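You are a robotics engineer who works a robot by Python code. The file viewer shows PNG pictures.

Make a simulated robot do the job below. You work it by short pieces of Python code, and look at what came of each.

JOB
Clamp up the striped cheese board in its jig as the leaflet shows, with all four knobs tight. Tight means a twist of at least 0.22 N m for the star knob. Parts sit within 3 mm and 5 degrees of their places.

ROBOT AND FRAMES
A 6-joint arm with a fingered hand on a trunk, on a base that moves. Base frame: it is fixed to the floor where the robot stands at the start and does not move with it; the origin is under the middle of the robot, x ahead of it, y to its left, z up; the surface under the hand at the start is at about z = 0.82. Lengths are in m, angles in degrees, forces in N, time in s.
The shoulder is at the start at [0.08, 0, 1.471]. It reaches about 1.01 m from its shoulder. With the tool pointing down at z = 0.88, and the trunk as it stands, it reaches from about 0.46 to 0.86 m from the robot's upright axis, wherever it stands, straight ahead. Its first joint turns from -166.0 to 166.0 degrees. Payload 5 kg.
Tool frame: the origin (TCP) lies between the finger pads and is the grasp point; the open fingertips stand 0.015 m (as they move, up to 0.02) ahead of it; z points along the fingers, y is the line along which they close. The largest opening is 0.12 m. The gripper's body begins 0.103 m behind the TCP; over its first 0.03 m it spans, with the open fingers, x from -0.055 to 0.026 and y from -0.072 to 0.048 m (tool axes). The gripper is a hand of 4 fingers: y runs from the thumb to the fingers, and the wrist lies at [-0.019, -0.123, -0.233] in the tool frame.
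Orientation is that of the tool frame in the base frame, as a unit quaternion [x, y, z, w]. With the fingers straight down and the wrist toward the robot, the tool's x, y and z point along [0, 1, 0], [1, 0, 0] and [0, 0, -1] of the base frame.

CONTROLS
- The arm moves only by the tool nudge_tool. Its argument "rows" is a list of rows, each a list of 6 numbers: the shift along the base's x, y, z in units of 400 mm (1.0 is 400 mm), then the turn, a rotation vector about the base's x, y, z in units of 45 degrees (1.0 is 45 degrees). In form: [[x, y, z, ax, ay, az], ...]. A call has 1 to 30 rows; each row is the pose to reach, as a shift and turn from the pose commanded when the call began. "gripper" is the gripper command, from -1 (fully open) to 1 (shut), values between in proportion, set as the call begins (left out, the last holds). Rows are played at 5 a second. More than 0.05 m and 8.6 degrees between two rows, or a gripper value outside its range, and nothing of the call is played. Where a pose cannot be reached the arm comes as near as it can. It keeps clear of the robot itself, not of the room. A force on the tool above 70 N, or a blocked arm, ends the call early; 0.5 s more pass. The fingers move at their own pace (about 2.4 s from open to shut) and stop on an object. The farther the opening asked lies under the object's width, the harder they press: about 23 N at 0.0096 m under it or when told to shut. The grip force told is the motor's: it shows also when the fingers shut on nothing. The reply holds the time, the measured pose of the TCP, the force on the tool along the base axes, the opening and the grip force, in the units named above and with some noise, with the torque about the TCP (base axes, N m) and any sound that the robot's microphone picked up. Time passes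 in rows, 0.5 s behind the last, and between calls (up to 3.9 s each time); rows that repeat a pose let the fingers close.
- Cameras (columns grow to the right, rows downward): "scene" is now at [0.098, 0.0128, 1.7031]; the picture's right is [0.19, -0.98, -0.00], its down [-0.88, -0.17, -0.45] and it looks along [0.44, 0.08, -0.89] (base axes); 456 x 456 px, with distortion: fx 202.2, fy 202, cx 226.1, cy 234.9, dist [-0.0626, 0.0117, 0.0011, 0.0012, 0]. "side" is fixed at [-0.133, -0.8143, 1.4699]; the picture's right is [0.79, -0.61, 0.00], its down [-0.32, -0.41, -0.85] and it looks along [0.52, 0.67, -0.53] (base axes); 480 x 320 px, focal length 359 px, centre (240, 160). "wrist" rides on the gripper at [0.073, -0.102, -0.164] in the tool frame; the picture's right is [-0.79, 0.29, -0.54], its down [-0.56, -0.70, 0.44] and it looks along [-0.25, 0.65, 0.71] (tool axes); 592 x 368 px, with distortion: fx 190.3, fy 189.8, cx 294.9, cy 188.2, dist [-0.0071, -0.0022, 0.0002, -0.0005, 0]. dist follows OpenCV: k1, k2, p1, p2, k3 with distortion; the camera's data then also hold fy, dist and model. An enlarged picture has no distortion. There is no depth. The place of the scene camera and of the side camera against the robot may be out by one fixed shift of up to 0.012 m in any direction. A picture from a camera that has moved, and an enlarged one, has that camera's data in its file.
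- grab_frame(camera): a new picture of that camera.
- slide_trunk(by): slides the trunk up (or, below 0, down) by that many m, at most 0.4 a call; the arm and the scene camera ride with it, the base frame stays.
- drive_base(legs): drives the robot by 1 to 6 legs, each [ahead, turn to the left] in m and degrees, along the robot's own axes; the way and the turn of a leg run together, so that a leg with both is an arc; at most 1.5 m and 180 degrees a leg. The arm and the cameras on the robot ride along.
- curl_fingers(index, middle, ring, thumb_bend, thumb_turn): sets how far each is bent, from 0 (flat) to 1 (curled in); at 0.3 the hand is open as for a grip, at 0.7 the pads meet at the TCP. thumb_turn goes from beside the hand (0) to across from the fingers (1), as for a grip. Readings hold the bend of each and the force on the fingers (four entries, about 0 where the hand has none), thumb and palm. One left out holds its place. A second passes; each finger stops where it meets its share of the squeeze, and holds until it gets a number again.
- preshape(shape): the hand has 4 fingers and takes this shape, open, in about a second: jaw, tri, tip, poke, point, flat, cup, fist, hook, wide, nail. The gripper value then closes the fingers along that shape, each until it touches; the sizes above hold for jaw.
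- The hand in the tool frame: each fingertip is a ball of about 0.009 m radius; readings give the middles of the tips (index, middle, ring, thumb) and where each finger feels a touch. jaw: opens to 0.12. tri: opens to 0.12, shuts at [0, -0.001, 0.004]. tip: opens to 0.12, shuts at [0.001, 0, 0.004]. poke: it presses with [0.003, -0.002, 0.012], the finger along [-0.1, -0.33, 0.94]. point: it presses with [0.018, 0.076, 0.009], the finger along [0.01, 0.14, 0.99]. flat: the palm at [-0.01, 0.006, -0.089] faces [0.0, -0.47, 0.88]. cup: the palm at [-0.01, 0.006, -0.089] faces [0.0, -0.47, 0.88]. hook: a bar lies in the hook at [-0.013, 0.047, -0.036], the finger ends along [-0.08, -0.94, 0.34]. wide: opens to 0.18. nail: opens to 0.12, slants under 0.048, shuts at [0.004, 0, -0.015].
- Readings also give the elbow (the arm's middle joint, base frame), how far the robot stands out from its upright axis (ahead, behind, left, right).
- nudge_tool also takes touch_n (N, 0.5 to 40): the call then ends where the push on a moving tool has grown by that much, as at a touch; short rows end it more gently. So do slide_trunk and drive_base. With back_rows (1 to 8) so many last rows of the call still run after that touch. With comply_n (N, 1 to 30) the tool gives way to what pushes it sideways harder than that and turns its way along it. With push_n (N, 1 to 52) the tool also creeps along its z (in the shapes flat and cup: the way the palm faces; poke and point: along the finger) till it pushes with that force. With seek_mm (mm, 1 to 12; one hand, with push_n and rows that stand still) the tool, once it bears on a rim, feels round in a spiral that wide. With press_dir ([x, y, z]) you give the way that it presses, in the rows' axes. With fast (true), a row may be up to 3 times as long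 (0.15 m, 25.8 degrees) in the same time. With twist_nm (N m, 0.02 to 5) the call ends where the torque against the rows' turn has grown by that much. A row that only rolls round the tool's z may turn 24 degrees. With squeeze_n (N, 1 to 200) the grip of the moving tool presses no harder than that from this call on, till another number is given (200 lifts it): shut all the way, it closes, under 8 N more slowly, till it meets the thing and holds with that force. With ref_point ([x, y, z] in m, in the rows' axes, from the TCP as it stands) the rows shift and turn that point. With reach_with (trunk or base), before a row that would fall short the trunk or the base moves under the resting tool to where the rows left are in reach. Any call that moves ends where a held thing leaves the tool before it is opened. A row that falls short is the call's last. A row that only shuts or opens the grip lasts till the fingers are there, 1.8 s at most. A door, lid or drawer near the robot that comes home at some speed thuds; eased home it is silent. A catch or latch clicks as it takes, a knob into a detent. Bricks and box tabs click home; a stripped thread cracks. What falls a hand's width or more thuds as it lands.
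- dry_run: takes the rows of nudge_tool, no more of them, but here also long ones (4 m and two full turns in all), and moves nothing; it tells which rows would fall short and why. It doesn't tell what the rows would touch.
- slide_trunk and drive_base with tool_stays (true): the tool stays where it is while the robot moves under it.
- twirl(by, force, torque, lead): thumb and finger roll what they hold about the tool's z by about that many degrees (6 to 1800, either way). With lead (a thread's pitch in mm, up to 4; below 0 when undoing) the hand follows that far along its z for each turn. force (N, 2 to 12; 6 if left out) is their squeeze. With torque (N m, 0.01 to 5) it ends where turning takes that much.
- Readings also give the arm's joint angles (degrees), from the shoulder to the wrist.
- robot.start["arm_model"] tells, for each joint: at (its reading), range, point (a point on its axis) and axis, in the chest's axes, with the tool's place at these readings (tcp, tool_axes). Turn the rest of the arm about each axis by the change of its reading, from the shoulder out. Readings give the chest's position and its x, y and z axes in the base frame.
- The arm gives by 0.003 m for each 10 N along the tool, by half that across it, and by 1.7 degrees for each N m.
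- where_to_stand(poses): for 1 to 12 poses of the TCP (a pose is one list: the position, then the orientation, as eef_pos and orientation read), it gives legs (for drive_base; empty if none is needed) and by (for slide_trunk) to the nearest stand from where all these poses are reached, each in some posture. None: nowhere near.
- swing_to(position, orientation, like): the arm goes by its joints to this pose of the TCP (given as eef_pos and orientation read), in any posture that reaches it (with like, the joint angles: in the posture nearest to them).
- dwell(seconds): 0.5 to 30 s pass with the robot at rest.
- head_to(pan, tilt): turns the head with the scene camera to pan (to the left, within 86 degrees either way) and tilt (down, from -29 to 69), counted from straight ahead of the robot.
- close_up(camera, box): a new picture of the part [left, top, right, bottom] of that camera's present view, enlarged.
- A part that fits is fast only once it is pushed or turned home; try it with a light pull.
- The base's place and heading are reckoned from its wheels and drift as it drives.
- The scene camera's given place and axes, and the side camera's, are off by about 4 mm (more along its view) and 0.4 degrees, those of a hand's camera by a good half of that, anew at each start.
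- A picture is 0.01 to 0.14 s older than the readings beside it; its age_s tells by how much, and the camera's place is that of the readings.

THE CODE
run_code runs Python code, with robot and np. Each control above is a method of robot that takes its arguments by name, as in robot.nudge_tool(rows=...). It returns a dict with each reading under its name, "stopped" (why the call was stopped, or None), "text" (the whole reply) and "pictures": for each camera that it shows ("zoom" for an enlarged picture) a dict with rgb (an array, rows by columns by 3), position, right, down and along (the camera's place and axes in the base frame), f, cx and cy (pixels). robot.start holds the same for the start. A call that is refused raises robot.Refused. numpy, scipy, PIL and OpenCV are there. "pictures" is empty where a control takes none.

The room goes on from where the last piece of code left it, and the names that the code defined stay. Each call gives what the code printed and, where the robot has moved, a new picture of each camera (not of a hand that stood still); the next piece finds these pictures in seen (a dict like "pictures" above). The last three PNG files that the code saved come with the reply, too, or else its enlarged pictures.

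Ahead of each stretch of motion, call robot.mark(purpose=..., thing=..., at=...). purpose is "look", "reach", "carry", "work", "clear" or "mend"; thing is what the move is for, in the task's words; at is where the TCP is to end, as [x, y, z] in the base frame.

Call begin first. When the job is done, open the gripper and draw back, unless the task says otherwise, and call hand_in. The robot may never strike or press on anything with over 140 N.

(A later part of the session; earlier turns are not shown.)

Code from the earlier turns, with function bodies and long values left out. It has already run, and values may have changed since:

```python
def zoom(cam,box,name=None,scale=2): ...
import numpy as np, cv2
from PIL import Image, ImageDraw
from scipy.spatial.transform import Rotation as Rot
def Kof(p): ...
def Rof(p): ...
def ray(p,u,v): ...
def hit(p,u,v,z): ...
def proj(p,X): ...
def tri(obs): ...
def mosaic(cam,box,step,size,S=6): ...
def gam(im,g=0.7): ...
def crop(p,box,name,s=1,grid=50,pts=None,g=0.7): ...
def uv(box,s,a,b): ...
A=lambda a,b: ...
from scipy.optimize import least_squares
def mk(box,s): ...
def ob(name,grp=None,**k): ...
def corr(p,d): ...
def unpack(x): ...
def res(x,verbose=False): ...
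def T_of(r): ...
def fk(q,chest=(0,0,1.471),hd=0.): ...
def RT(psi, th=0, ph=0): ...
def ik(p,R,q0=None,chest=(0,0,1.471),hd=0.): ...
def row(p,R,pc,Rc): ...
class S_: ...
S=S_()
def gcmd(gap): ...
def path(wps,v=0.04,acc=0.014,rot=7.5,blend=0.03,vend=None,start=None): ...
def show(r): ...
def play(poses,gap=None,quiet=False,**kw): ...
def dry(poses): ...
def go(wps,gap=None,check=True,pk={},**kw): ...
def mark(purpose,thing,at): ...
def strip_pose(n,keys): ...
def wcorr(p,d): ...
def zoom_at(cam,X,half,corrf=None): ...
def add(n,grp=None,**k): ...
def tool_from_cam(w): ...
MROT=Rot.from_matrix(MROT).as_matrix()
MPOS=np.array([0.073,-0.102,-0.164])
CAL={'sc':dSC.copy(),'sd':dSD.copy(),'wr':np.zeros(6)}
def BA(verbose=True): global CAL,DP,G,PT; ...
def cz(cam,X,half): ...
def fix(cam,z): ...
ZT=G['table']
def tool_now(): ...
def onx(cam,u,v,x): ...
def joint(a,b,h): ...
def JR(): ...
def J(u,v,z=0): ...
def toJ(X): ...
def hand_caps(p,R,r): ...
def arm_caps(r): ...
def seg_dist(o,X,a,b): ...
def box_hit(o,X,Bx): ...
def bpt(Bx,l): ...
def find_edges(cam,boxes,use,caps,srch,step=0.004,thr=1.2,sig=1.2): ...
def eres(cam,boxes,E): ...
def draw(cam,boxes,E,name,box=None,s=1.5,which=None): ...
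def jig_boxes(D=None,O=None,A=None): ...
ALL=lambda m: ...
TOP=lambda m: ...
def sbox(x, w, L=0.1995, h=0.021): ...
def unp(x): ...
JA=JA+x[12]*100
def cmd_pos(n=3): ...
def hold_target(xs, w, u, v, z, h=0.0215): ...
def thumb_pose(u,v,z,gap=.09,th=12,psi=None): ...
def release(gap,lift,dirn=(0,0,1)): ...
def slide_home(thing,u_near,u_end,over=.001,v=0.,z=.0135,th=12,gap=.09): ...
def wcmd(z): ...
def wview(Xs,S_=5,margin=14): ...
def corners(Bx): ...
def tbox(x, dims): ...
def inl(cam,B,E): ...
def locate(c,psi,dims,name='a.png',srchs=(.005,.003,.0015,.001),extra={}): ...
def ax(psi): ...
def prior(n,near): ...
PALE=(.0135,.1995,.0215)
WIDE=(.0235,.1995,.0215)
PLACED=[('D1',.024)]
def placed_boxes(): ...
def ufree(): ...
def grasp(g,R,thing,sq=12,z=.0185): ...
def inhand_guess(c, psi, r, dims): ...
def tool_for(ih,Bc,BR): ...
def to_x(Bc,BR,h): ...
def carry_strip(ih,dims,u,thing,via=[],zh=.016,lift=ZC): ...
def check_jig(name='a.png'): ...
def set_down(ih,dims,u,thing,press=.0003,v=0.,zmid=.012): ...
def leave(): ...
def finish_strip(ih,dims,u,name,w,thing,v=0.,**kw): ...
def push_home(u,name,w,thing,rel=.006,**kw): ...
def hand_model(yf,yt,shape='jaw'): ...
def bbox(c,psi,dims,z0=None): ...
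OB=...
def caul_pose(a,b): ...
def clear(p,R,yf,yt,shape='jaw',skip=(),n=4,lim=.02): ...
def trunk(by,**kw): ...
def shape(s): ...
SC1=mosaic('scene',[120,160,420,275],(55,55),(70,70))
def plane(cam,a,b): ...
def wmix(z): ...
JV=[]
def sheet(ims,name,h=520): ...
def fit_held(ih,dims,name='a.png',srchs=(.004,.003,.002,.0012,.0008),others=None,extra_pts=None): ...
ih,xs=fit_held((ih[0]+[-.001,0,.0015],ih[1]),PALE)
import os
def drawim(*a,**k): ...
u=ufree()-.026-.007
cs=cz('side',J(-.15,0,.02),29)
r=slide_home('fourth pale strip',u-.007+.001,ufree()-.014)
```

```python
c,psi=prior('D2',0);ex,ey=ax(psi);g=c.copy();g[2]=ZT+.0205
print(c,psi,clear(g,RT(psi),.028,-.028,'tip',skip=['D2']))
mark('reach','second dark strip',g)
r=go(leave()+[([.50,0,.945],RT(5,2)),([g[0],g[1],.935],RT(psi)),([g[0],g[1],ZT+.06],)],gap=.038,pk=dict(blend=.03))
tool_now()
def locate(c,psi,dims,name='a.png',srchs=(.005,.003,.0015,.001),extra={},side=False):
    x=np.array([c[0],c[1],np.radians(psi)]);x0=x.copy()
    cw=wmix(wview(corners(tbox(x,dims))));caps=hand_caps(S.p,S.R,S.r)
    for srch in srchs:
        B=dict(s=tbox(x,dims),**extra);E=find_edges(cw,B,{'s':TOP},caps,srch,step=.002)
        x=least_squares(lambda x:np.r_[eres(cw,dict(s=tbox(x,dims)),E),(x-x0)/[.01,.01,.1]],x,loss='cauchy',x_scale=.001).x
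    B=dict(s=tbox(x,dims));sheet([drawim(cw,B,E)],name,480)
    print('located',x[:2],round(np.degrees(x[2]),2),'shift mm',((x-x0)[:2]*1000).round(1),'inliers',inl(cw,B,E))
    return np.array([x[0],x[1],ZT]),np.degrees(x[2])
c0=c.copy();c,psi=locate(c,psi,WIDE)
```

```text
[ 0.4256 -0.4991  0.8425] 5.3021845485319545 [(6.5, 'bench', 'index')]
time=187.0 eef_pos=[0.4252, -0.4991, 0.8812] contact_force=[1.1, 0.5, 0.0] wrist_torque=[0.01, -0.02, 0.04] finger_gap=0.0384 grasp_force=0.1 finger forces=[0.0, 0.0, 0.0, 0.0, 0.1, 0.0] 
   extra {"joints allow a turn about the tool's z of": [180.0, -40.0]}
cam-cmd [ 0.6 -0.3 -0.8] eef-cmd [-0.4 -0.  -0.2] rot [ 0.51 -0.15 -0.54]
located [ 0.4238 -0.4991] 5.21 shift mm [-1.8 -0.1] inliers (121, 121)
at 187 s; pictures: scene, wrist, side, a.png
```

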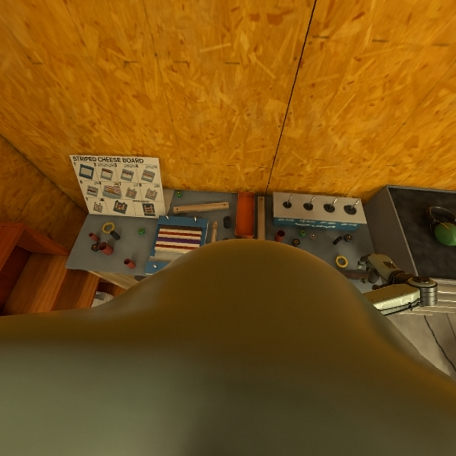

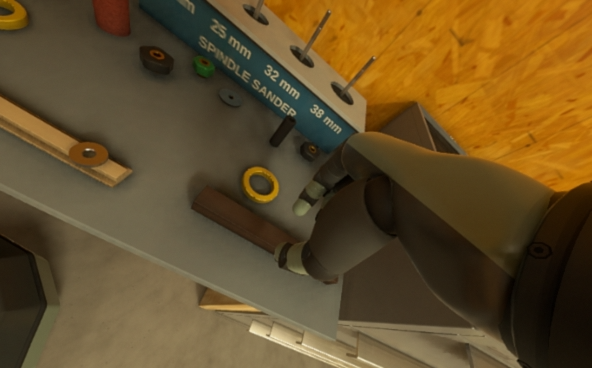

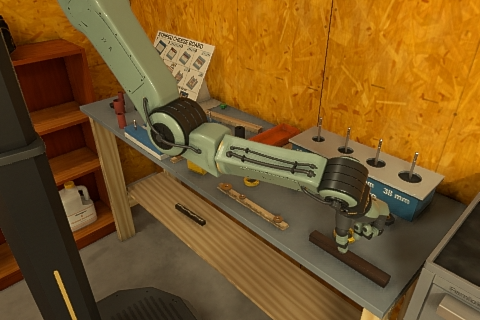

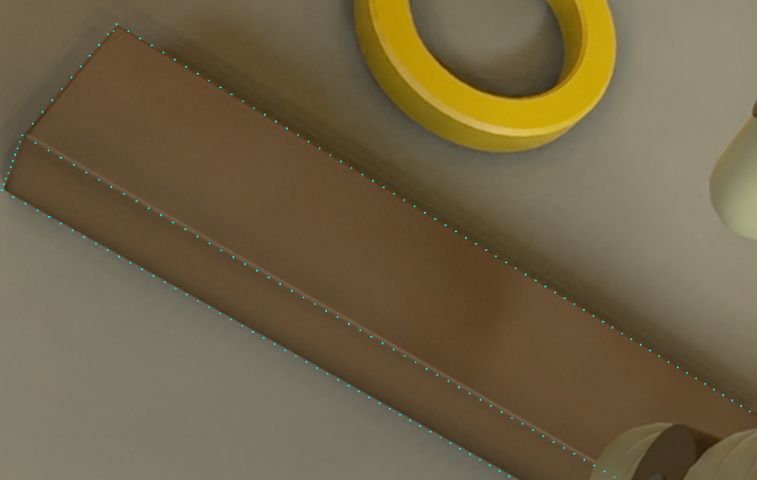

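```python
ex,ey=ax(psi);g=c-ex*.001
r=grasp(g,RT(psi,2),'second dark strip',sq=12,z=.0208);print(r['fingertips'])
ih=inhand_guess(c,psi,r,WIDE);ih=(ih[0]*[1,0,1],Rot.from_euler('z',-2,degrees=True).as_matrix()@ih[1]);print(ih)
u=-.1588
p,R=tool_for(ih,J(u,0,.026+WIDE[2]/2),JR());print(R[:,1])
mark('carry','second dark strip',p-[0,0,.02])
r=go([(S.p+[0,0,.10],),([.50,-.05,.95],RT(5,2)),([.43,.22,.947],),([p[0],p[1],.945],R),(p,)],pk=dict(blend=.03,vend=.009,v=.036));print(r['fingertips'])
OB.pop('D2')
ih,xs=fit_held(ih,WIDE);tool_now();print(ih)
```

```text
time=188.2 eef_pos=[0.4232, -0.5018, 0.8424] contact_force=[0.5, 0.2, -0.5] wrist_torque=[-0.04, -0.01, -0.01] finger_gap=0.0384 grasp_force=0.0 finger forces=[0.0, 0.0, 0.0, 0.0, 0.1, 0.1] 
   extra {"joints allow a turn about the tool's z of": [170.0, -20.0]}
time=189.9 eef_pos=[0.4248, -0.5004, 0.8414] contact_force=[0.5, -0.4, 0.0] wrist_torque=[0.01, 0.01, -0.03] finger_gap=0.0195 grasp_force=12.3 finger forces=[10.3, 0.0, 0.1, 0.1, 10.4, 0.0] 
   extra {'mean force': [0.21, -0.22, -0.03], 'touch': [[0.001, 0.0104, 0.005], None, None, [-0.0001, -0.0144, 0.0034]], "joints allow a turn about the tool's z of": [170.0, -20.0]}
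[[0.0016, 0.0162, 0.0046], [-0.0111, -0.0039, -0.0626], [-0.033, -0.0079, -0.0719], [-0.0003, -0.022, 0.0031]]
(array([ 0.001, -0.   ,  0.01 ]), array([[ 0.0349,  0.9994,  0.0012],
       [ 0.9988, -0.0349,  0.0349],
       [ 0.0349,  0.    , -0.9994]]))
[0.9972 0.0669 0.0349]
time=196.4 eef_pos=[0.3618, 0.2979, 0.8948] contact_force=[0.1, -1.3, -1.3] wrist_torque=[0.0, -0.01, -0.02] finger_gap=0.0195 grasp_force=12.1 finger forces=[10.5, 0.0, 0.0, 0.0, 10.5, 0.1] 
   extra {'touch': [[0.002, 0.0099, 0.0047], None, None, [0.0015, -0.0145, 0.0027]], "joints allow a turn about the tool's z of": [50.0, -140.0]}
time=197.0 eef_pos=[0.3609, 0.2972, 0.8859] contact_force=[-0.2, 0.4, -0.6] wrist_torque=[0.01, 0.0, -0.03] finger_gap=0.0195 grasp_force=12.0 finger forces=[10.5, 0.1, 0.1, 0.0, 10.4, 0.1] 
   extra {'touch': [[0.0019, 0.0106, 0.0052], None, None, [0.0011, -0.0136, 0.0029]], "joints allow a turn about the tool's z of": [50.0, -140.0]}
[[0.0016, 0.0162, 0.0046], [-0.0111, -0.0019, -0.0686], [-0.0335, -0.0047, -0.0775], [0.0012, -0.0211, 0.0032]]
held u,v,z [-158.2    0.3   27.7] yaw,pitch,roll [-2.43  0.56  0.35] cam [0.3 0.  2.4 0.3 0.3 0.3] inl (444, 520) (162, 162) (163, 212)
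cam-cmd [3.  0.2 0.1] eef-cmd [ 2.2 -0.9  0.3] rot [ 0.07  0.23 -0.42]
(array([0.0013, 0.0007, 0.0084]), array([[-0.0075,  0.9999, -0.0083],
       [ 0.9991,  0.0079,  0.0413],
       [ 0.0413, -0.008 , -0.9991]]))
at 197 s; pictures: scene, wrist, side, a.png
```

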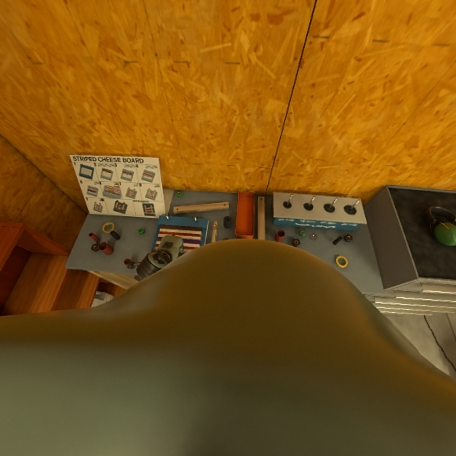

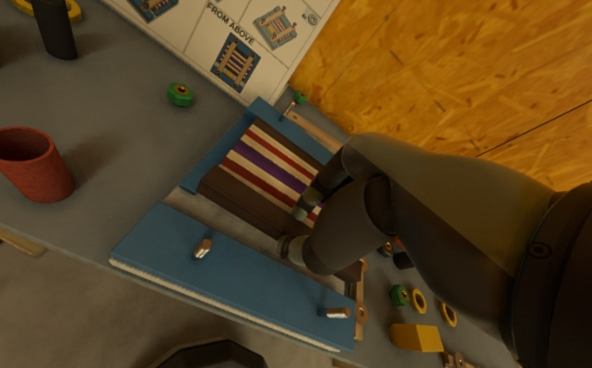

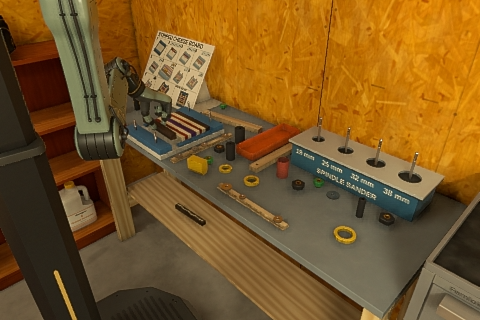

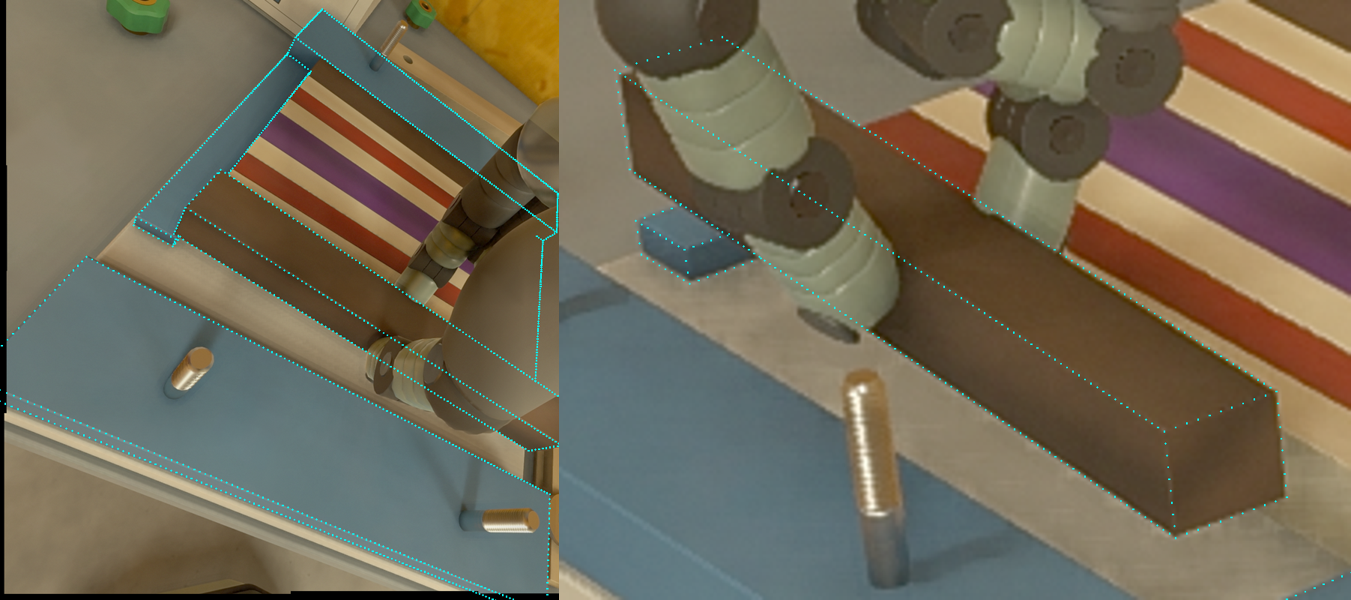

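```python
ihd=(np.array([ih[0][0],-.0015,.0092]),ih[1])
u=-.1582
p1,R1=tool_for(ihd,J(u,-.0002,.015+WIDE[2]/2),JR());p2=p1-[0,0,.0095]
mark('carry','second dark strip',p2)
ps=path([(p1,R1)],v=.006,acc=.003,rot=1.5)+path([(p2,R1)],v=.002,acc=.002,start=(p1,R1))
r=play(ps,touch_n=3.5);print(r['fingertips'])
S.p=cmd_pos();print(S.p,p2)
_,xs=fit_held(ihd,WIDE);tool_now()
cw=cz('wrist',J(u,.1,.005),22);a=Image.fromarray(gam(cw['rgb']));cw=cz('side',J(u,-.1,.005),12);sheet([a,Image.fromarray(gam(cw['rgb']))],'b.png',400)
```

```text
time=199.3 eef_pos=[0.3607, 0.2971, 0.8681] contact_force=[0.4, 0.7, 0.6] wrist_torque=[0.02, 0.03, -0.02] finger_gap=0.0189 grasp_force=12.4 finger forces=[13.5, 0.0, 0.0, 0.0, 13.6, 0.0] STOP:stopped in row 8: the force on the tool changed by as much as was asked; the commanded pose now lies on the row's line, as far along as the tool got
   extra {'touch': [[0.0023, 0.0123, 0.0051], None, None, [0.0011, -0.0158, 0.0039]], "joints allow a turn about the tool's z of": [60.0, -140.0], 'stopped in row 8': "the force on the tool changed by as much as was asked; the commanded pose now lies on the row's line, as far along as the tool got"}
[[0.0016, 0.0162, 0.0046], [-0.0111, -0.0019, -0.0686], [-0.0335, -0.0047, -0.0775], [-0.0002, -0.0216, 0.0028]]
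[0.3608 0.2977 0.8676] [0.3608 0.2979 0.8643]
held u,v,z [-157.6   -0.6    9. ] yaw,pitch,roll [ 2.18 -0.59  0.01] cam [ 0.6  0.2  2.6 -0.6  2.6  0.8] inl (433, 463) (160, 160) (177, 222)
cam-cmd [-0.4  0.1 -0.1] eef-cmd [-0.1 -0.6  0.5] rot [0.09 0.02 0.18]
at 199 s; pictures: scene, wrist, side, a.png, b.png
```

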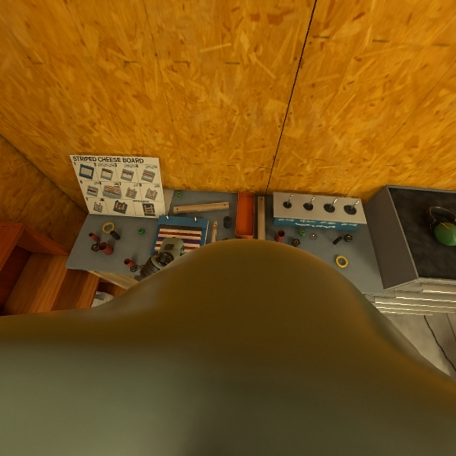

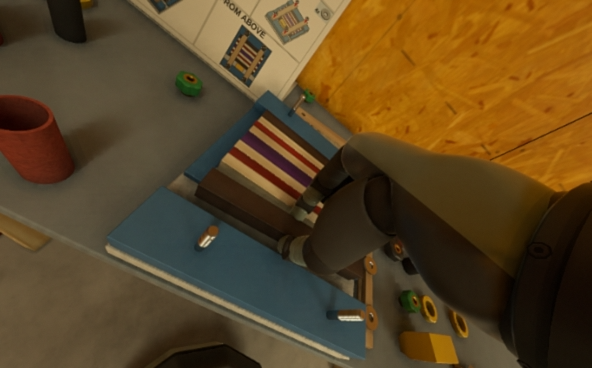

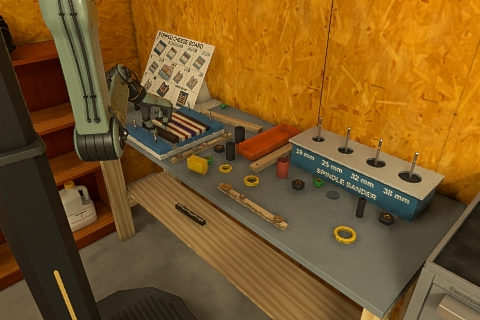

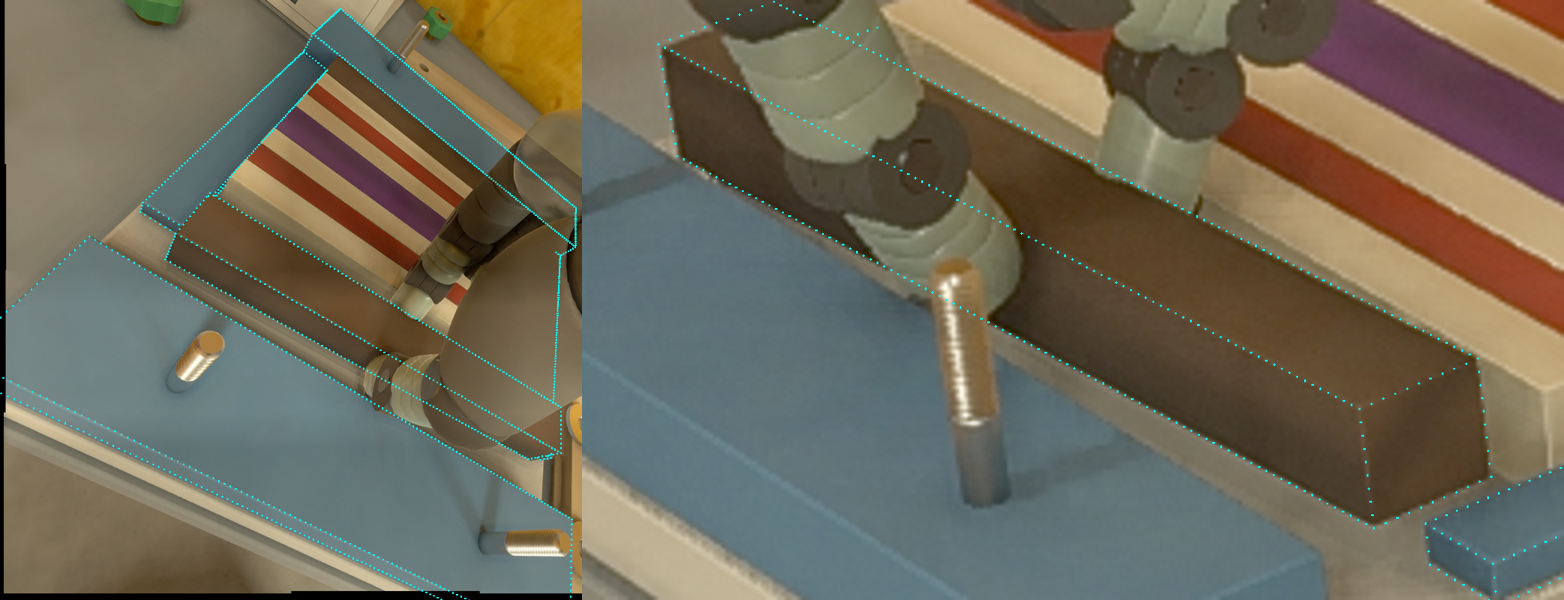

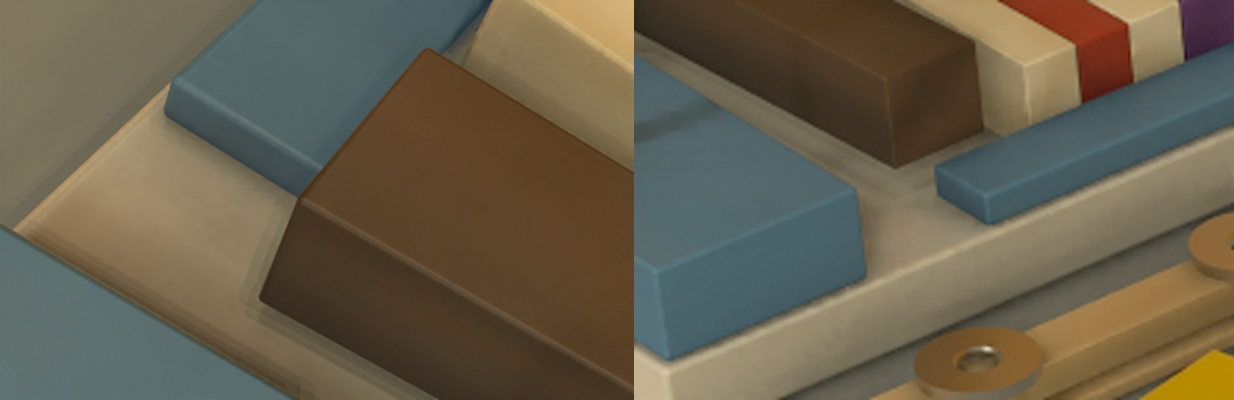

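```python
mark('carry','second dark strip',S.p+[0,0,.004])
r=play([(S.p+[0,0,z],S.R) for z in(.0005,.0015,.003,.004)],gap=.029);print(r['fingertips'],r['text'].split('\n')[0])
def fit_lying(x,dims,name='a.png'):
    Bs=sbox(x,*dims);return fit_held((S.R.T@(Bs[0]-S.p),S.R.T@Bs[1]),dims,name,srchs=(.005,.004,.003,.002,.0012,.0008))[1]
xs=fit_lying([-.158,0,0,.03,0,0],WIDE)
```

```text
time=201.3 eef_pos=[0.3612, 0.2974, 0.8732] contact_force=[1.9, 1.7, 3.0] wrist_torque=[0.02, 0.04, -0.04] finger_gap=0.029 grasp_force=0.1 finger forces=[3.2, 0.0, 0.1, 0.1, 5.0, 0.0] 
   extra {'touch': [[0.0048, 0.0247, 0.0138], None, None, [0.0048, -0.0314, 0.0123]], "joints allow a turn about the tool's z of": [60.0, -140.0]}
[[0.0011, 0.0215, 0.0052], [-0.0106, -0.003, -0.0696], [-0.0335, -0.0047, -0.0775], [0.0007, -0.025, 0.0032]] time: 201.3
held u,v,z [-157.4   -0.     0.5] yaw,pitch,roll [ 2.41  0.4  -0.29] cam [-0.   0.3  2.7 -0.7  1.3  2. ] inl (440, 484) (164, 169) (167, 194)
at 201 s; pictures: scene, wrist, side, a.png
```

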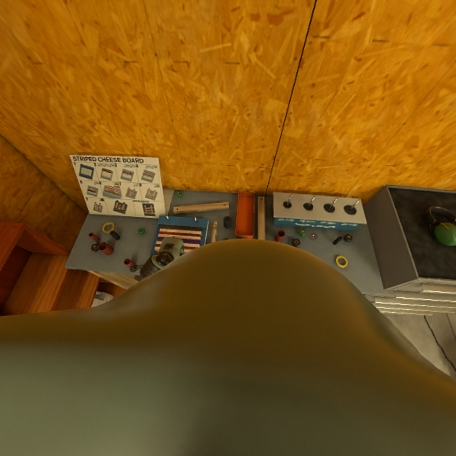

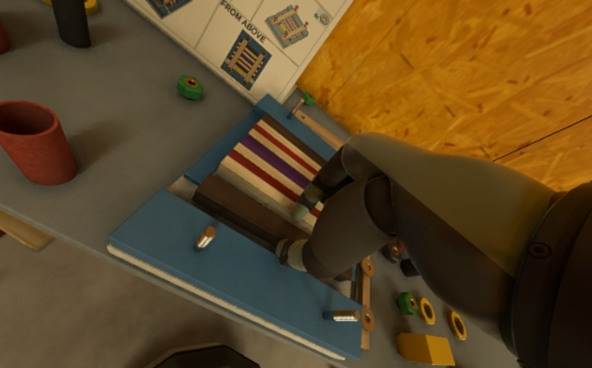

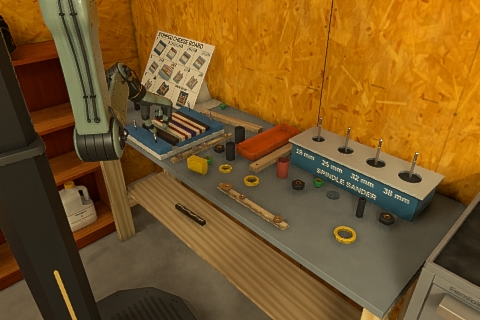

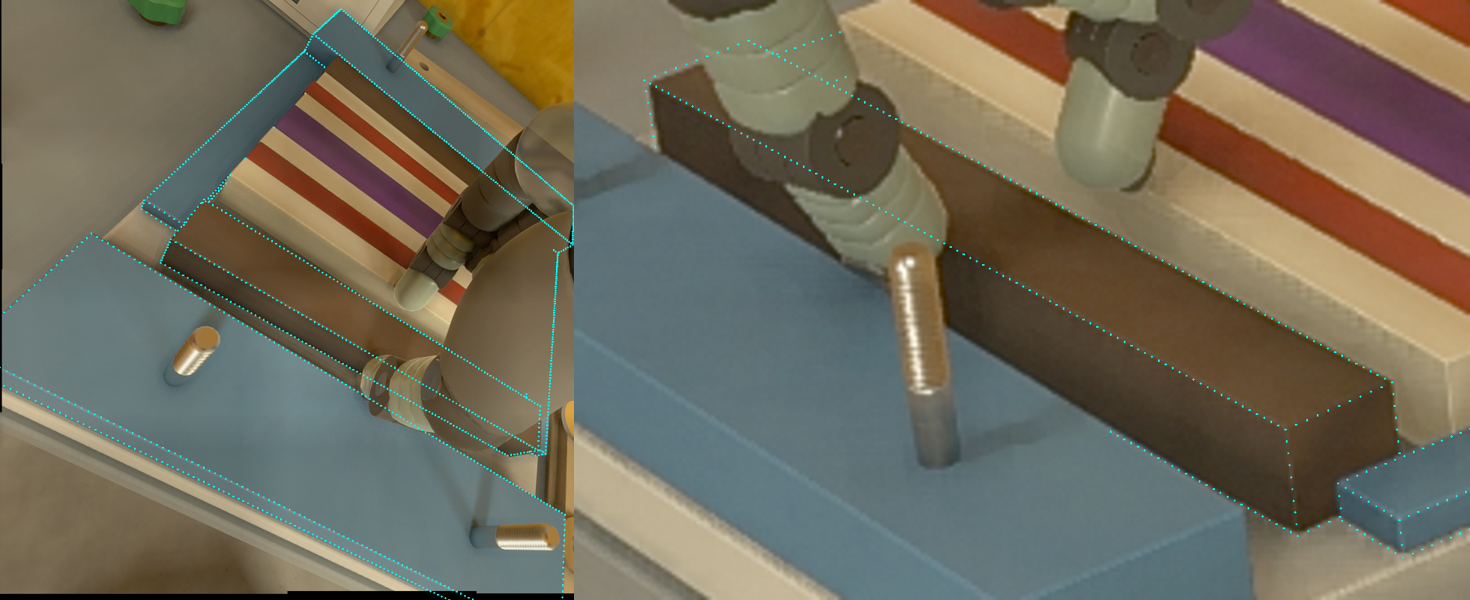

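```python
gp,th=.07,9
a0=(S.p+[0,0,.008],S.R);a=thumb_pose(-.1772,0,.038,gp,th);b=thumb_pose(-.1772,0,.0275,gp,th);c_=thumb_pose(-.1545-.0074+.002,0,.0272,gp,th)
mark('work','second dark strip',c_[0])
r=play(path([a0],v=.008,acc=.008))
ps=path([a],v=.008,acc=.004,rot=3)+path([b],v=.005,acc=.004,start=a)+path([c_],v=.005,acc=.003,vend=.002,start=b)
print(dry(ps));r=play(ps,gap=gp);print(r['fingertips'],(toJ(S.p+S.R@r['fingertips'][3])*1000).round(1))
xs=fit_lying([-.1425,0,0,0,0,0],WIDE)
```

```text
time=202.0 eef_pos=[0.3601, 0.2967, 0.8783] contact_force=[-0.7, 1.0, 0.0] wrist_torque=[0.01, -0.01, 0.03] finger_gap=0.0336 grasp_force=0.1 finger forces=[0.1, 0.1, 0.1, 0.0, 0.0, 0.1] 
   extra {"joints allow a turn about the tool's z of": [50.0, -140.0]}
every row is in reach
time=205.1 eef_pos=[0.4005, 0.3045, 0.8772] contact_force=[-2.0, -0.1, 0.7] wrist_torque=[-0.03, 0.07, -0.02] finger_gap=0.0718 grasp_force=0.1 finger forces=[0.1, 0.1, 0.1, 0.1, 2.0, 0.0] 
   extra {'touch': [None, None, None, [0.0, -0.0421, 0.0113]], "joints allow a turn about the tool's z of": [70.0, -150.0]}
[[0.0004, 0.043, 0.0056], [-0.0113, -0.005, -0.0552], [-0.0326, -0.0097, -0.0663], [-0.0003, -0.0469, 0.0044]] [-161.9   -0.3   26.5]
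held u,v,z [-142.7    0.5    0.2] yaw,pitch,roll [-0.08  0.14 -0.56] cam [-0.1  0.3  0.5 -0.5 -4.5 -0.7] inl (467, 517) (186, 186) (244, 257)
at 205 s; pictures: scene, wrist, side, a.png
```

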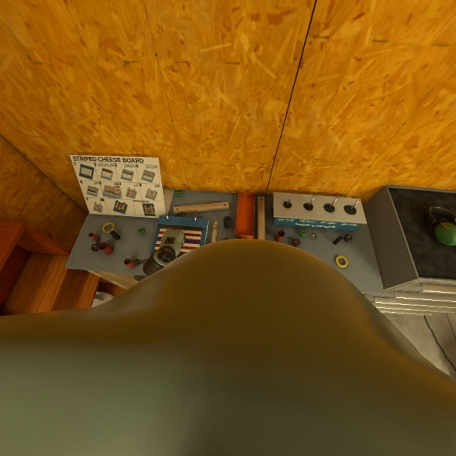

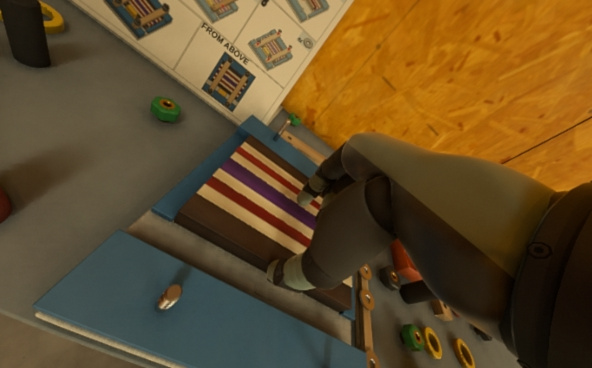

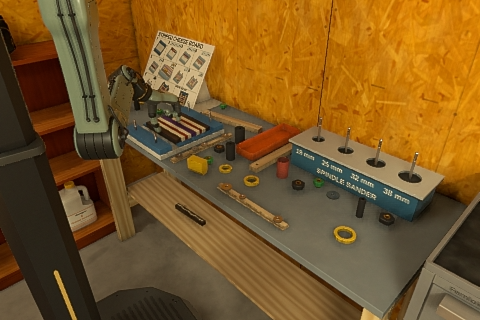

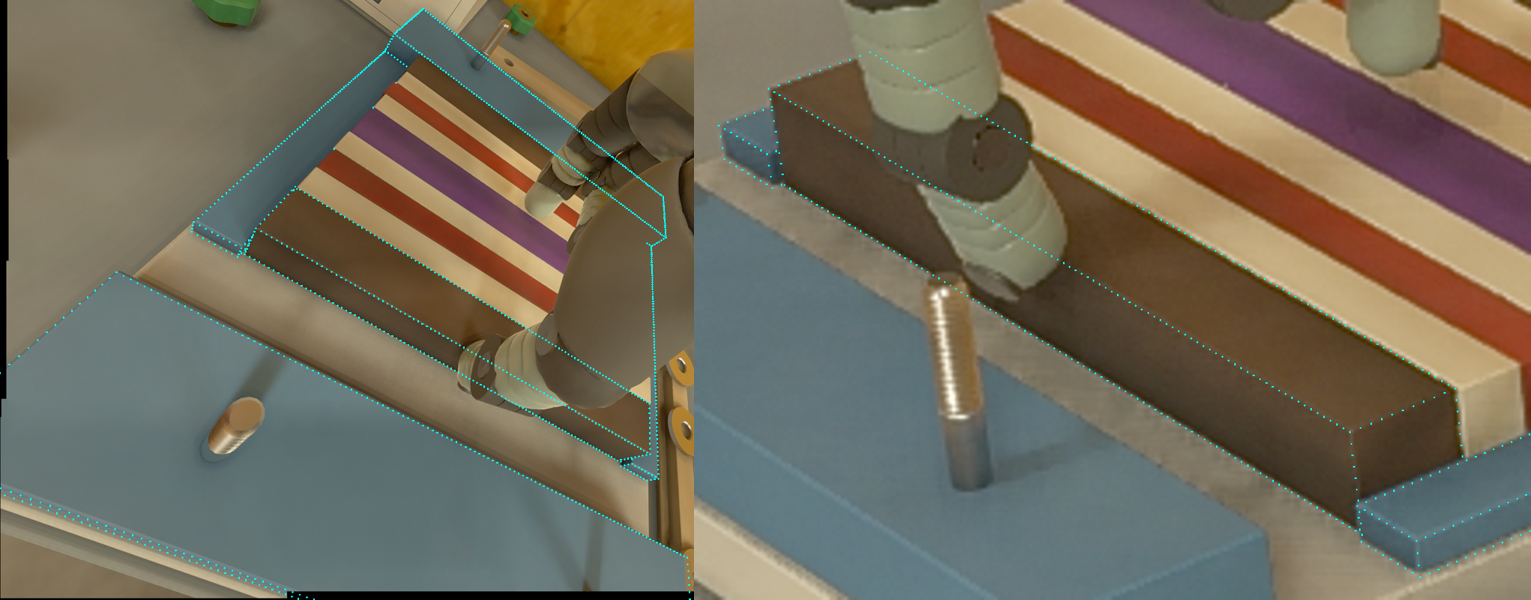

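```python
PLACED.append(('D2',.024))
cs=cz('side',[.357,.035,.85],16);SCn=fix('scene',SC1)
def wb(x):return dict(s=(np.array([x[0],x[1],ZT+x[5]-.015]),Rot.from_euler('z',x[2]).as_matrix(),np.array([x[3],x[4],.03])/2))
x=np.array([.357,.036,np.radians(18),.03,.0575,.045]);x0=x.copy()
cw=JV[-2][1]
for srch in(.004,.003,.002,.001):
    sel={'s':lambda m:m[2]>=0}
    Es=[find_edges(c_,wb(x),sel,[],srch,step=.002) for c_ in(cs,SCn)]
    x=least_squares(lambda x:np.r_[np.concatenate([eres(c_,wb(x),E) for c_,E in zip((cs,SCn),Es)]),(x-x0)/[.01,.01,.1,.003,.003,.0005]],x,loss='cauchy',x_scale=.001).x
print(x,np.degrees(x[2]),[len(E) for E in Es]);WEDGE=x.copy()
sheet([drawim(c_,wb(x),E) for c_,E in zip((cs,SCn),Es) if E],'a.png',400)
OB['wedge']=bbox(x[:2],np.degrees(x[2]),x[3:6])
def feas(p,R,dz,q0=None):
    q,e=ik(np.array(p),R,np.radians(q0 or [0,0,0,100,35,-100,-90]),(0,0,1.471+dz));return np.degrees(q).round(0),round(e,4)
psiw=np.degrees(x[2])+90
for ph in(0,-10,-20):
  for dz in(0,.05,.085):
    print(ph,dz,[feas([x[0],x[1],z],RT(psiw,0,ph),dz) for z in(.86,.93)],feas(J(-.171,0,.095),RT(JA+90,0,ph),dz))
print(RT(psiw,0,-10)[:,2])
```

```text
[0.3569 0.0356 0.3294 0.0289 0.0576 0.045 ] 18.873557115338322 [128, 0]
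0 0 [(array([  12.,   -7.,    0.,  108.,   35., -115., -109.]), np.float64(0.0106)), (array([  11.,  -10.,    0.,  122.,   37., -115., -102.]), np.float64(0.0429))] (array([-31.,  -2.,   0., 117.,  33., -96., -56.]), np.float64(0.0))
0 0.05 [(array([  13.,   -5.,    0.,   98.,   33., -111., -114.]), np.float64(0.0)), (array([  12.,   -8.,    0.,  112.,   36., -115., -107.]), np.float64(0.0201))] (array([-31.,  -4.,   0., 110.,  33., -88., -61.]), np.float64(0.0))
0 0.085 [(array([  13.,   -5.,    0.,   92.,   32., -106., -117.]), np.float64(0.0)), (array([  12.,   -6.,    0.,  105.,   35., -115., -110.]), np.float64(0.0033))] (array([-31.,  -5.,   0., 104.,  33., -83., -64.]), np.float64(0.0))
-10 0 [(array([  16.,  -10.,    0.,  111.,   38., -113., -117.]), np.float64(0.0)), (array([  15.,  -12.,    0.,  124.,   40., -115., -109.]), np.float64(0.0226))] (array([-34.,  -8.,   0., 122.,  28., -87., -60.]), np.float64(0.0))
-10 0.05 [(array([  16.,  -10.,    0.,  103.,   36., -106., -122.]), np.float64(0.0)), (array([  16.,  -10.,    0.,  114.,   39., -115., -115.]), np.float64(0.0013))] (array([-34.,  -9.,   0., 115.,  28., -80., -64.]), np.float64(0.0))
-10 0.085 [(array([  16.,   -9.,    0.,   97.,   36., -101., -126.]), np.float64(0.0)), (array([  16.,  -10.,    0.,  109.,   38., -111., -119.]), np.float64(0.0))] (array([-34., -10.,   0., 109.,  29., -74., -67.]), np.float64(0.0))
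-20 0 [(array([  21.,  -14.,    0.,  114.,   42., -108., -127.]), np.float64(0.0)), (array([  21.,  -14.,    0.,  125.,   45., -115., -118.]), np.float64(0.0043))] (array([-38., -13.,   0., 125.,  22., -77., -63.]), np.float64(0.0))
-20 0.05 [(array([  21.,  -14.,    0.,  106.,   40., -101., -132.]), np.float64(0.0)), (array([  21.,  -14.,    0.,  117.,   43., -110., -124.]), np.float64(0.0))] (array([-38., -14.,   0., 118.,  23., -69., -66.]), np.float64(0.0))
-20 0.085 [(array([  21.,  -14.,    0.,   99.,   40.,  -97., -136.]), np.float64(0.0)), (array([  21.,  -14.,    0.,  112.,   41., -106., -128.]), np.float64(0.0))] (array([-38., -15.,   0., 112.,  24., -64., -69.]), np.float64(0.0))
[ 0.1643  0.0562 -0.9848]
at 205 s; pictures: a.png
```

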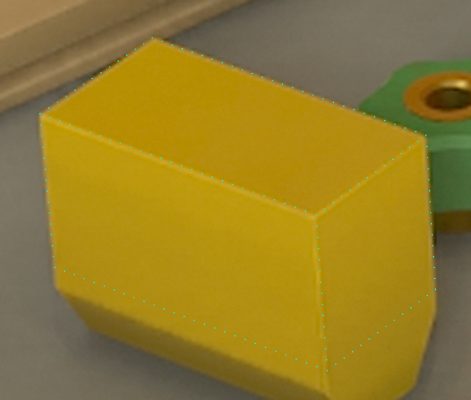

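```python
Rw=RT(psiw,2,-10);cwd=np.array([WEDGE[0],WEDGE[1],ZT+.034]);g=cwd-Rw@[.001,0,.004]
print(g,clear(g,Rw,.048,-.048,'tip',lim=.03))
Rj=RT(JA+90,2,-10);gj=J(-.171,0,.034)-Rj@[.001,0,.004];print(clear(gj,Rj,.043,-.043,'tip',lim=.03))
dz=np.array([0,0,.085])
ps=path([([.40,.19,.955],RT(60,4,-5)),([g[0],g[1],.925],Rw),([g[0],g[1],.905],)],start=(S.p+dz,S.R),blend=.03)
ps2=path([(g,Rw),(g+[0,0,.06],),(gj+[0,0,.05],Rj),(gj,)],start=ps[-1])
print(dry([(p-dz,R) for p,R in ps+ps2]))
```

```text
[0.3572 0.0356 0.8595] [(7.8, 'wedge', 'index'), (24.0, 'bench', 'thumb')]
[(11.2, 'nf', 'thumb'), (21.7, 'sNR', 'thumb'), (23.6, 'jigbase', 'thumb'), (26.9, 'sNL', 'index')]
would fall short: row 5, 6, 7, 8, 9, 10, 11, 12, 13, 14, 15, 16, 17, 18, 19, 20, 21, 22, 23, 24, 25, 26, 27, 28, 29, 30 (row 5: the arm would meet the robot's body; short by 0.008 m and 4.0 degrees; another posture of the arm reaches the last pose; with reach_with the robot looks for a place from which the rows are in reach)
at 205 s; pictures: scene, wrist, side
```

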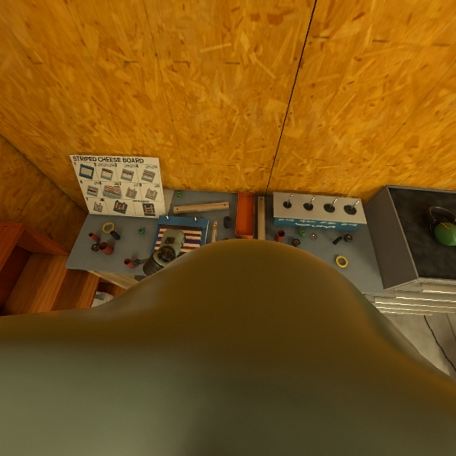

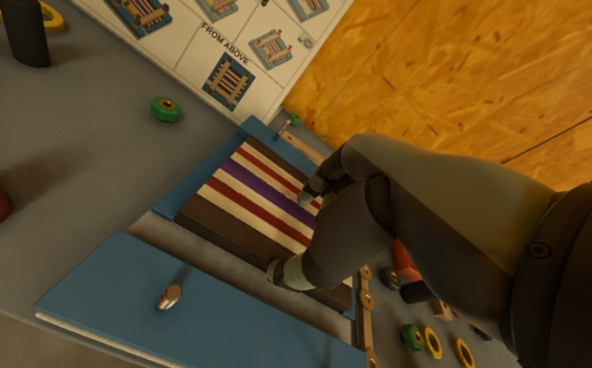

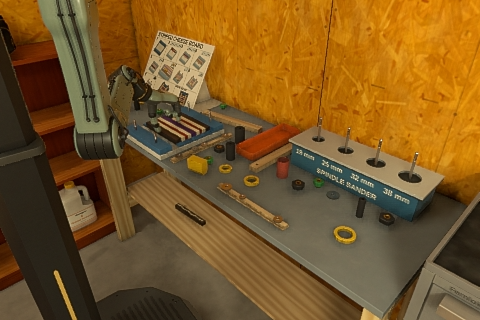

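```python
def qpath(ps,dz=0):
    q=np.radians(S.r['joint angles']);out=[]
    for p,R in ps:
        q,e=ik(p,R,q,(0,0,S.r['chest position'][2]+dz));out.append(np.degrees(q))
    return np.array(out)
print(qpath(ps,.085)[:,[0,1,3,5]].round(0).T)
for ph in(-10,-6,-3):
    Rw=RT(psiw,2,ph);g=cwd-Rw@[.001,0,.004];Rj=RT(JA+90,2,ph);gj=J(-.171,0,.034)-Rj@[.001,0,.004]
    ps=path([([.44,.25,.95],RT(65,2,0)),([.40,.12,.93],RT(100,2,ph)),([g[0],g[1],.905],Rw)],start=(S.p+dz,S.R),blend=.03)
    ps2=path([(g,Rw),(g+[0,0,.055],),(gj+[0,0,.04],Rj),(gj,)],start=ps[-1])
    Q=qpath(ps+ps2,.085)
    print(ph,Q[:,1].min().round(1),Q[:,5].min().round(1),dry([(p-dz,R) for p,R in ps+ps2])[:200])
```

```text
[[ -57.  -54.  -49.  -43.  -37.  -31.  -25.  -19.  -13.   -7.   -1.    4.    9.   13.   16.   18.   18.]
 [ -10.  -12.  -15.  -17.  -18.  -19.  -18.  -18.  -17.  -17.  -16.  -15.  -14.  -12.  -10.   -9.   -9.]
 [ 111.  113.  115.  116.  118.  118.  118.  118.  117.  116.  115.  114.  112.  110.  108.  105.  103.]
 [ -70.  -66.  -61.  -58.  -56.  -56.  -60.  -65.  -70.  -76.  -83.  -89.  -96. -102. -108. -110. -108.]]
-10 -13.9 -108.4 every row is in reach
-6 -12.4 -110.3 every row is in reach
-3 -12.4 -111.8 every row is in reach
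at 205 s; pictures: scene, wrist, side
```

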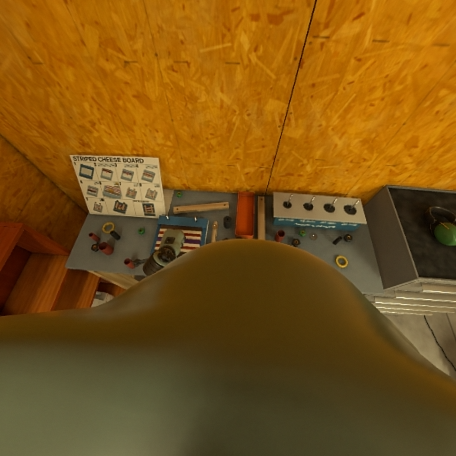

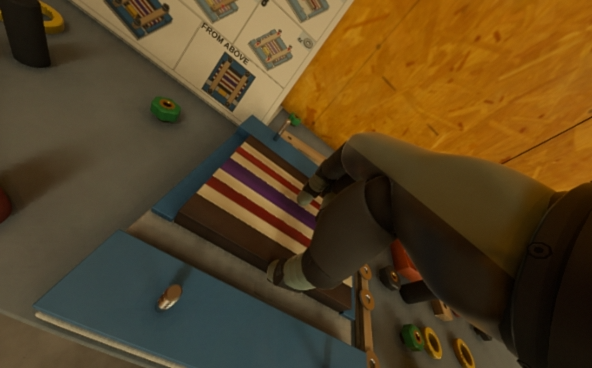

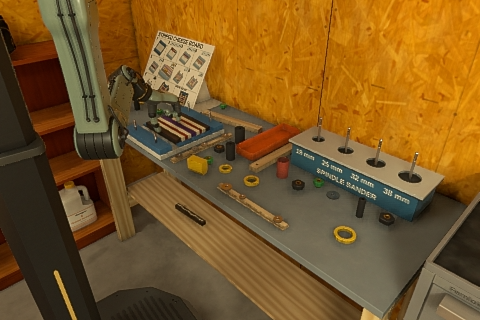

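```python
ph=-5;Rw=RT(psiw,2,ph);g=cwd-Rw@[.001,0,.004]
mark('reach','yellow wedge block',g)
trunk(.085)
r=go([([.44,.25,.95],RT(65,2,0)),([.40,.12,.93],RT(100,2,ph)),([g[0],g[1],.897],Rw)],gap=.078,pk=dict(blend=.03,vend=.01))
tool_now()
cs=cz('side',[.357,.035,.85],16);cw=wmix(wview(corners(wb(WEDGE)['s'])));caps=hand_caps(S.p,S.R,S.r);ac=arm_caps(S.r)
x=WEDGE.copy();x0=x.copy()
for srch in(.004,.003,.002,.001):
    sel={'s':lambda m:m[2]>=0}
    Es=[find_edges(cs,wb(x),sel,caps+ac,srch,step=.002),find_edges(cw,wb(x),sel,caps,srch,step=.002)]
    x=least_squares(lambda x:np.r_[np.concatenate([eres(c_,wb(x),E) for c_,E in zip((cs,cw),Es)]),(x-x0)/[.01,.01,.1,.002,.002,.001]],x,loss='cauchy',x_scale=.001).x
print(x,np.degrees(x[2]),[inl(c_,wb(x),E) for c_,E in zip((cs,cw),Es)]);WEDGE=x.copy()
sheet([drawim(c_,wb(x),E) for c_,E in zip((cs,cw),Es) if E],'a.png',450)
```

```text
time=206.7 eef_pos=[0.4014, 0.3042, 0.9593] contact_force=[-0.3, 0.6, 0.4] wrist_torque=[0.03, 0.01, 0.02] finger_gap=0.0697 grasp_force=0.1 finger forces=[0.0, 0.0, 0.0, 0.0, 0.0, 0.0] 
trunk [-0.835, 0.005] cmd-exp [ 0.3  0.2 -0.3]
time=210.7 eef_pos=[0.3563, 0.0344, 0.8956] contact_force=[0.3, 0.9, 0.0] wrist_torque=[0.03, -0.02, -0.03] finger_gap=0.0806 grasp_force=0.0 finger forces=[0.0, 0.0, 0.0, 0.0, 0.1, 0.0] 
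   extra {"joints allow a turn about the tool's z of": [30.0, -10.0]}
cam-cmd [-2.3 -0.2  0.1] eef-cmd [-1.2 -1.3 -1.4] rot [0.37 0.15 0.38]
[0.3546 0.0319 0.3253 0.0285 0.0577 0.0477] 18.63880646814005 [(122, 124), (52, 77)]
at 211 s; pictures: scene, wrist, side, a.png
```

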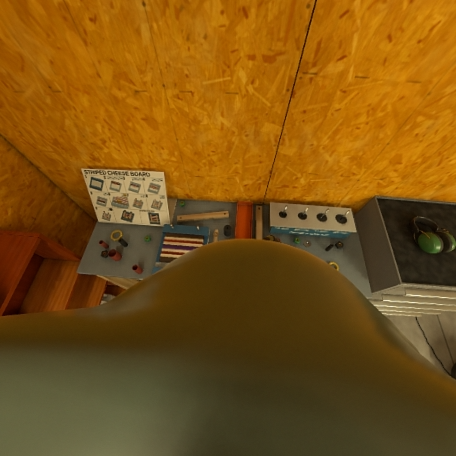

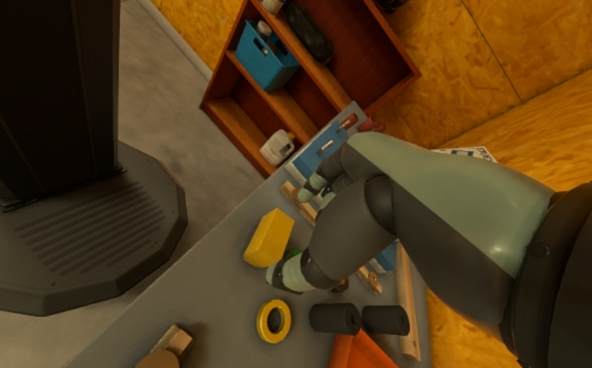

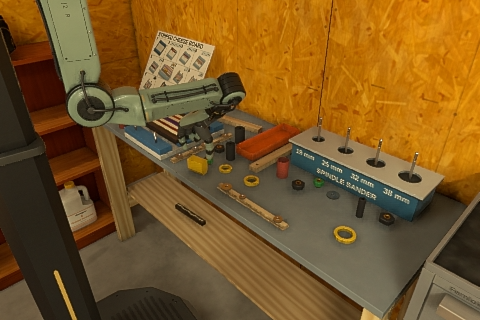

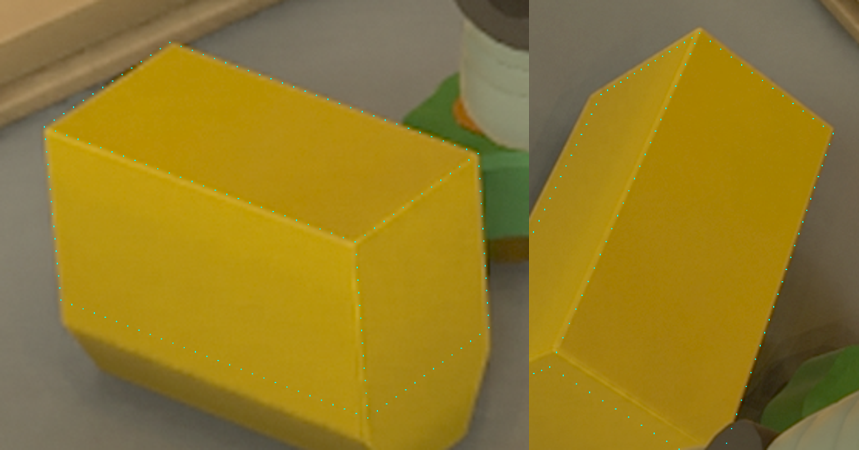

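```python
psiw=np.degrees(WEDGE[2])+90;Rw=RT(psiw,2,ph);cwd=np.array([WEDGE[0],WEDGE[1],ZT+.036]);g=cwd-Rw@[.001,0,.004]
r=grasp(g,Rw,'yellow wedge block',sq=12,z=g[2]-ZT);print(r['fingertips'])
WD=(.0288,.0577,.0475)
Bc=np.array([WEDGE[0],WEDGE[1],ZT+WD[2]/2]);BR=Rot.from_euler('z',WEDGE[2]).as_matrix()
ih=(S.R.T@(Bc-S.p),S.R.T@BR)
t=np.array([r['touch'][0],r['touch'][3]]);ih[0][1]=t[:,1].mean()
p,R=tool_for(ih,J(-.171,0,.032+WD[2]/2),JR());print(p,R[:,1])
mark('carry','yellow wedge block',p-[0,0,.032])
r=go([(S.p+[0,0,.058],),([.362,.16,.918],RT(103,2,ph)),(p+[0,0,.008],R),(p,)],pk=dict(blend=.02,vend=.008,v=.032))
OB.pop('wedge')
def fit_wedge(ih,name='a.png'):
    d=(WD[0],WD[1],.03);sh=ih[1]@np.array([0,0,(WD[2]-.03)/2])
    ih2,x=fit_held((ih[0]+sh,ih[1]),d,name)
    return (ih2[0]-ih2[1]@np.array([0,0,(WD[2]-.03)/2]),ih2[1]),x
ih,xs=fit_wedge(ih);tool_now()
```

```text
time=211.9 eef_pos=[0.3549, 0.0322, 0.8621] contact_force=[0.4, -0.5, -0.4] wrist_torque=[0.01, 0.02, 0.0] finger_gap=0.0806 grasp_force=0.1 finger forces=[0.1, 0.0, 0.0, 0.0, 0.0, 0.0] 
   extra {"joints allow a turn about the tool's z of": [30.0, -30.0]}
time=214.0 eef_pos=[0.3547, 0.0322, 0.8623] contact_force=[1.2, -0.2, 0.4] wrist_torque=[0.01, 0.01, 0.04] finger_gap=0.0517 grasp_force=11.8 finger forces=[11.4, 0.0, 0.0, 0.1, 11.4, 0.0] 
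   extra {'mean force': [0.14, -0.1, -0.13], 'touch': [[-0.0002, 0.0295, 0.0055], None, None, [-0.0008, -0.029, 0.0041]], "joints allow a turn about the tool's z of": [30.0, -30.0]}
[[0.0001, 0.0355, 0.0055], [-0.0124, -0.0045, -0.0632], [-0.0332, -0.0084, -0.0721], [-0.0002, -0.0365, 0.0035]]
[0.3476 0.2971 0.9108] [-0.1017  0.9942  0.0349]
time=217.0 eef_pos=[0.3474, 0.2965, 0.9103] contact_force=[0.2, -1.5, 0.1] wrist_torque=[0.0, 0.0, 0.01] finger_gap=0.052 grasp_force=12.2 finger forces=[11.6, 0.1, 0.0, 0.0, 11.6, 0.1] 
   extra {'touch': [[0.0005, 0.0305, 0.0051], None, None, [0.0007, -0.0282, 0.0044]], "joints allow a turn about the tool's z of": [160.0, -80.0]}
held u,v,z [-168.8   -0.8   46.2] yaw,pitch,roll [ 0.04 -0.44  5.95] cam [ 1.4  1.5  4.1 -8.4  3.4 -0.7] inl (384, 426) (73, 80) (44, 93)
cam-cmd [ 0.1  0.2 -0.7] eef-cmd [-0.2 -0.6 -0.5] rot [-0.16  0.28  0.67]
at 217 s; pictures: scene, wrist, side, a.png
```

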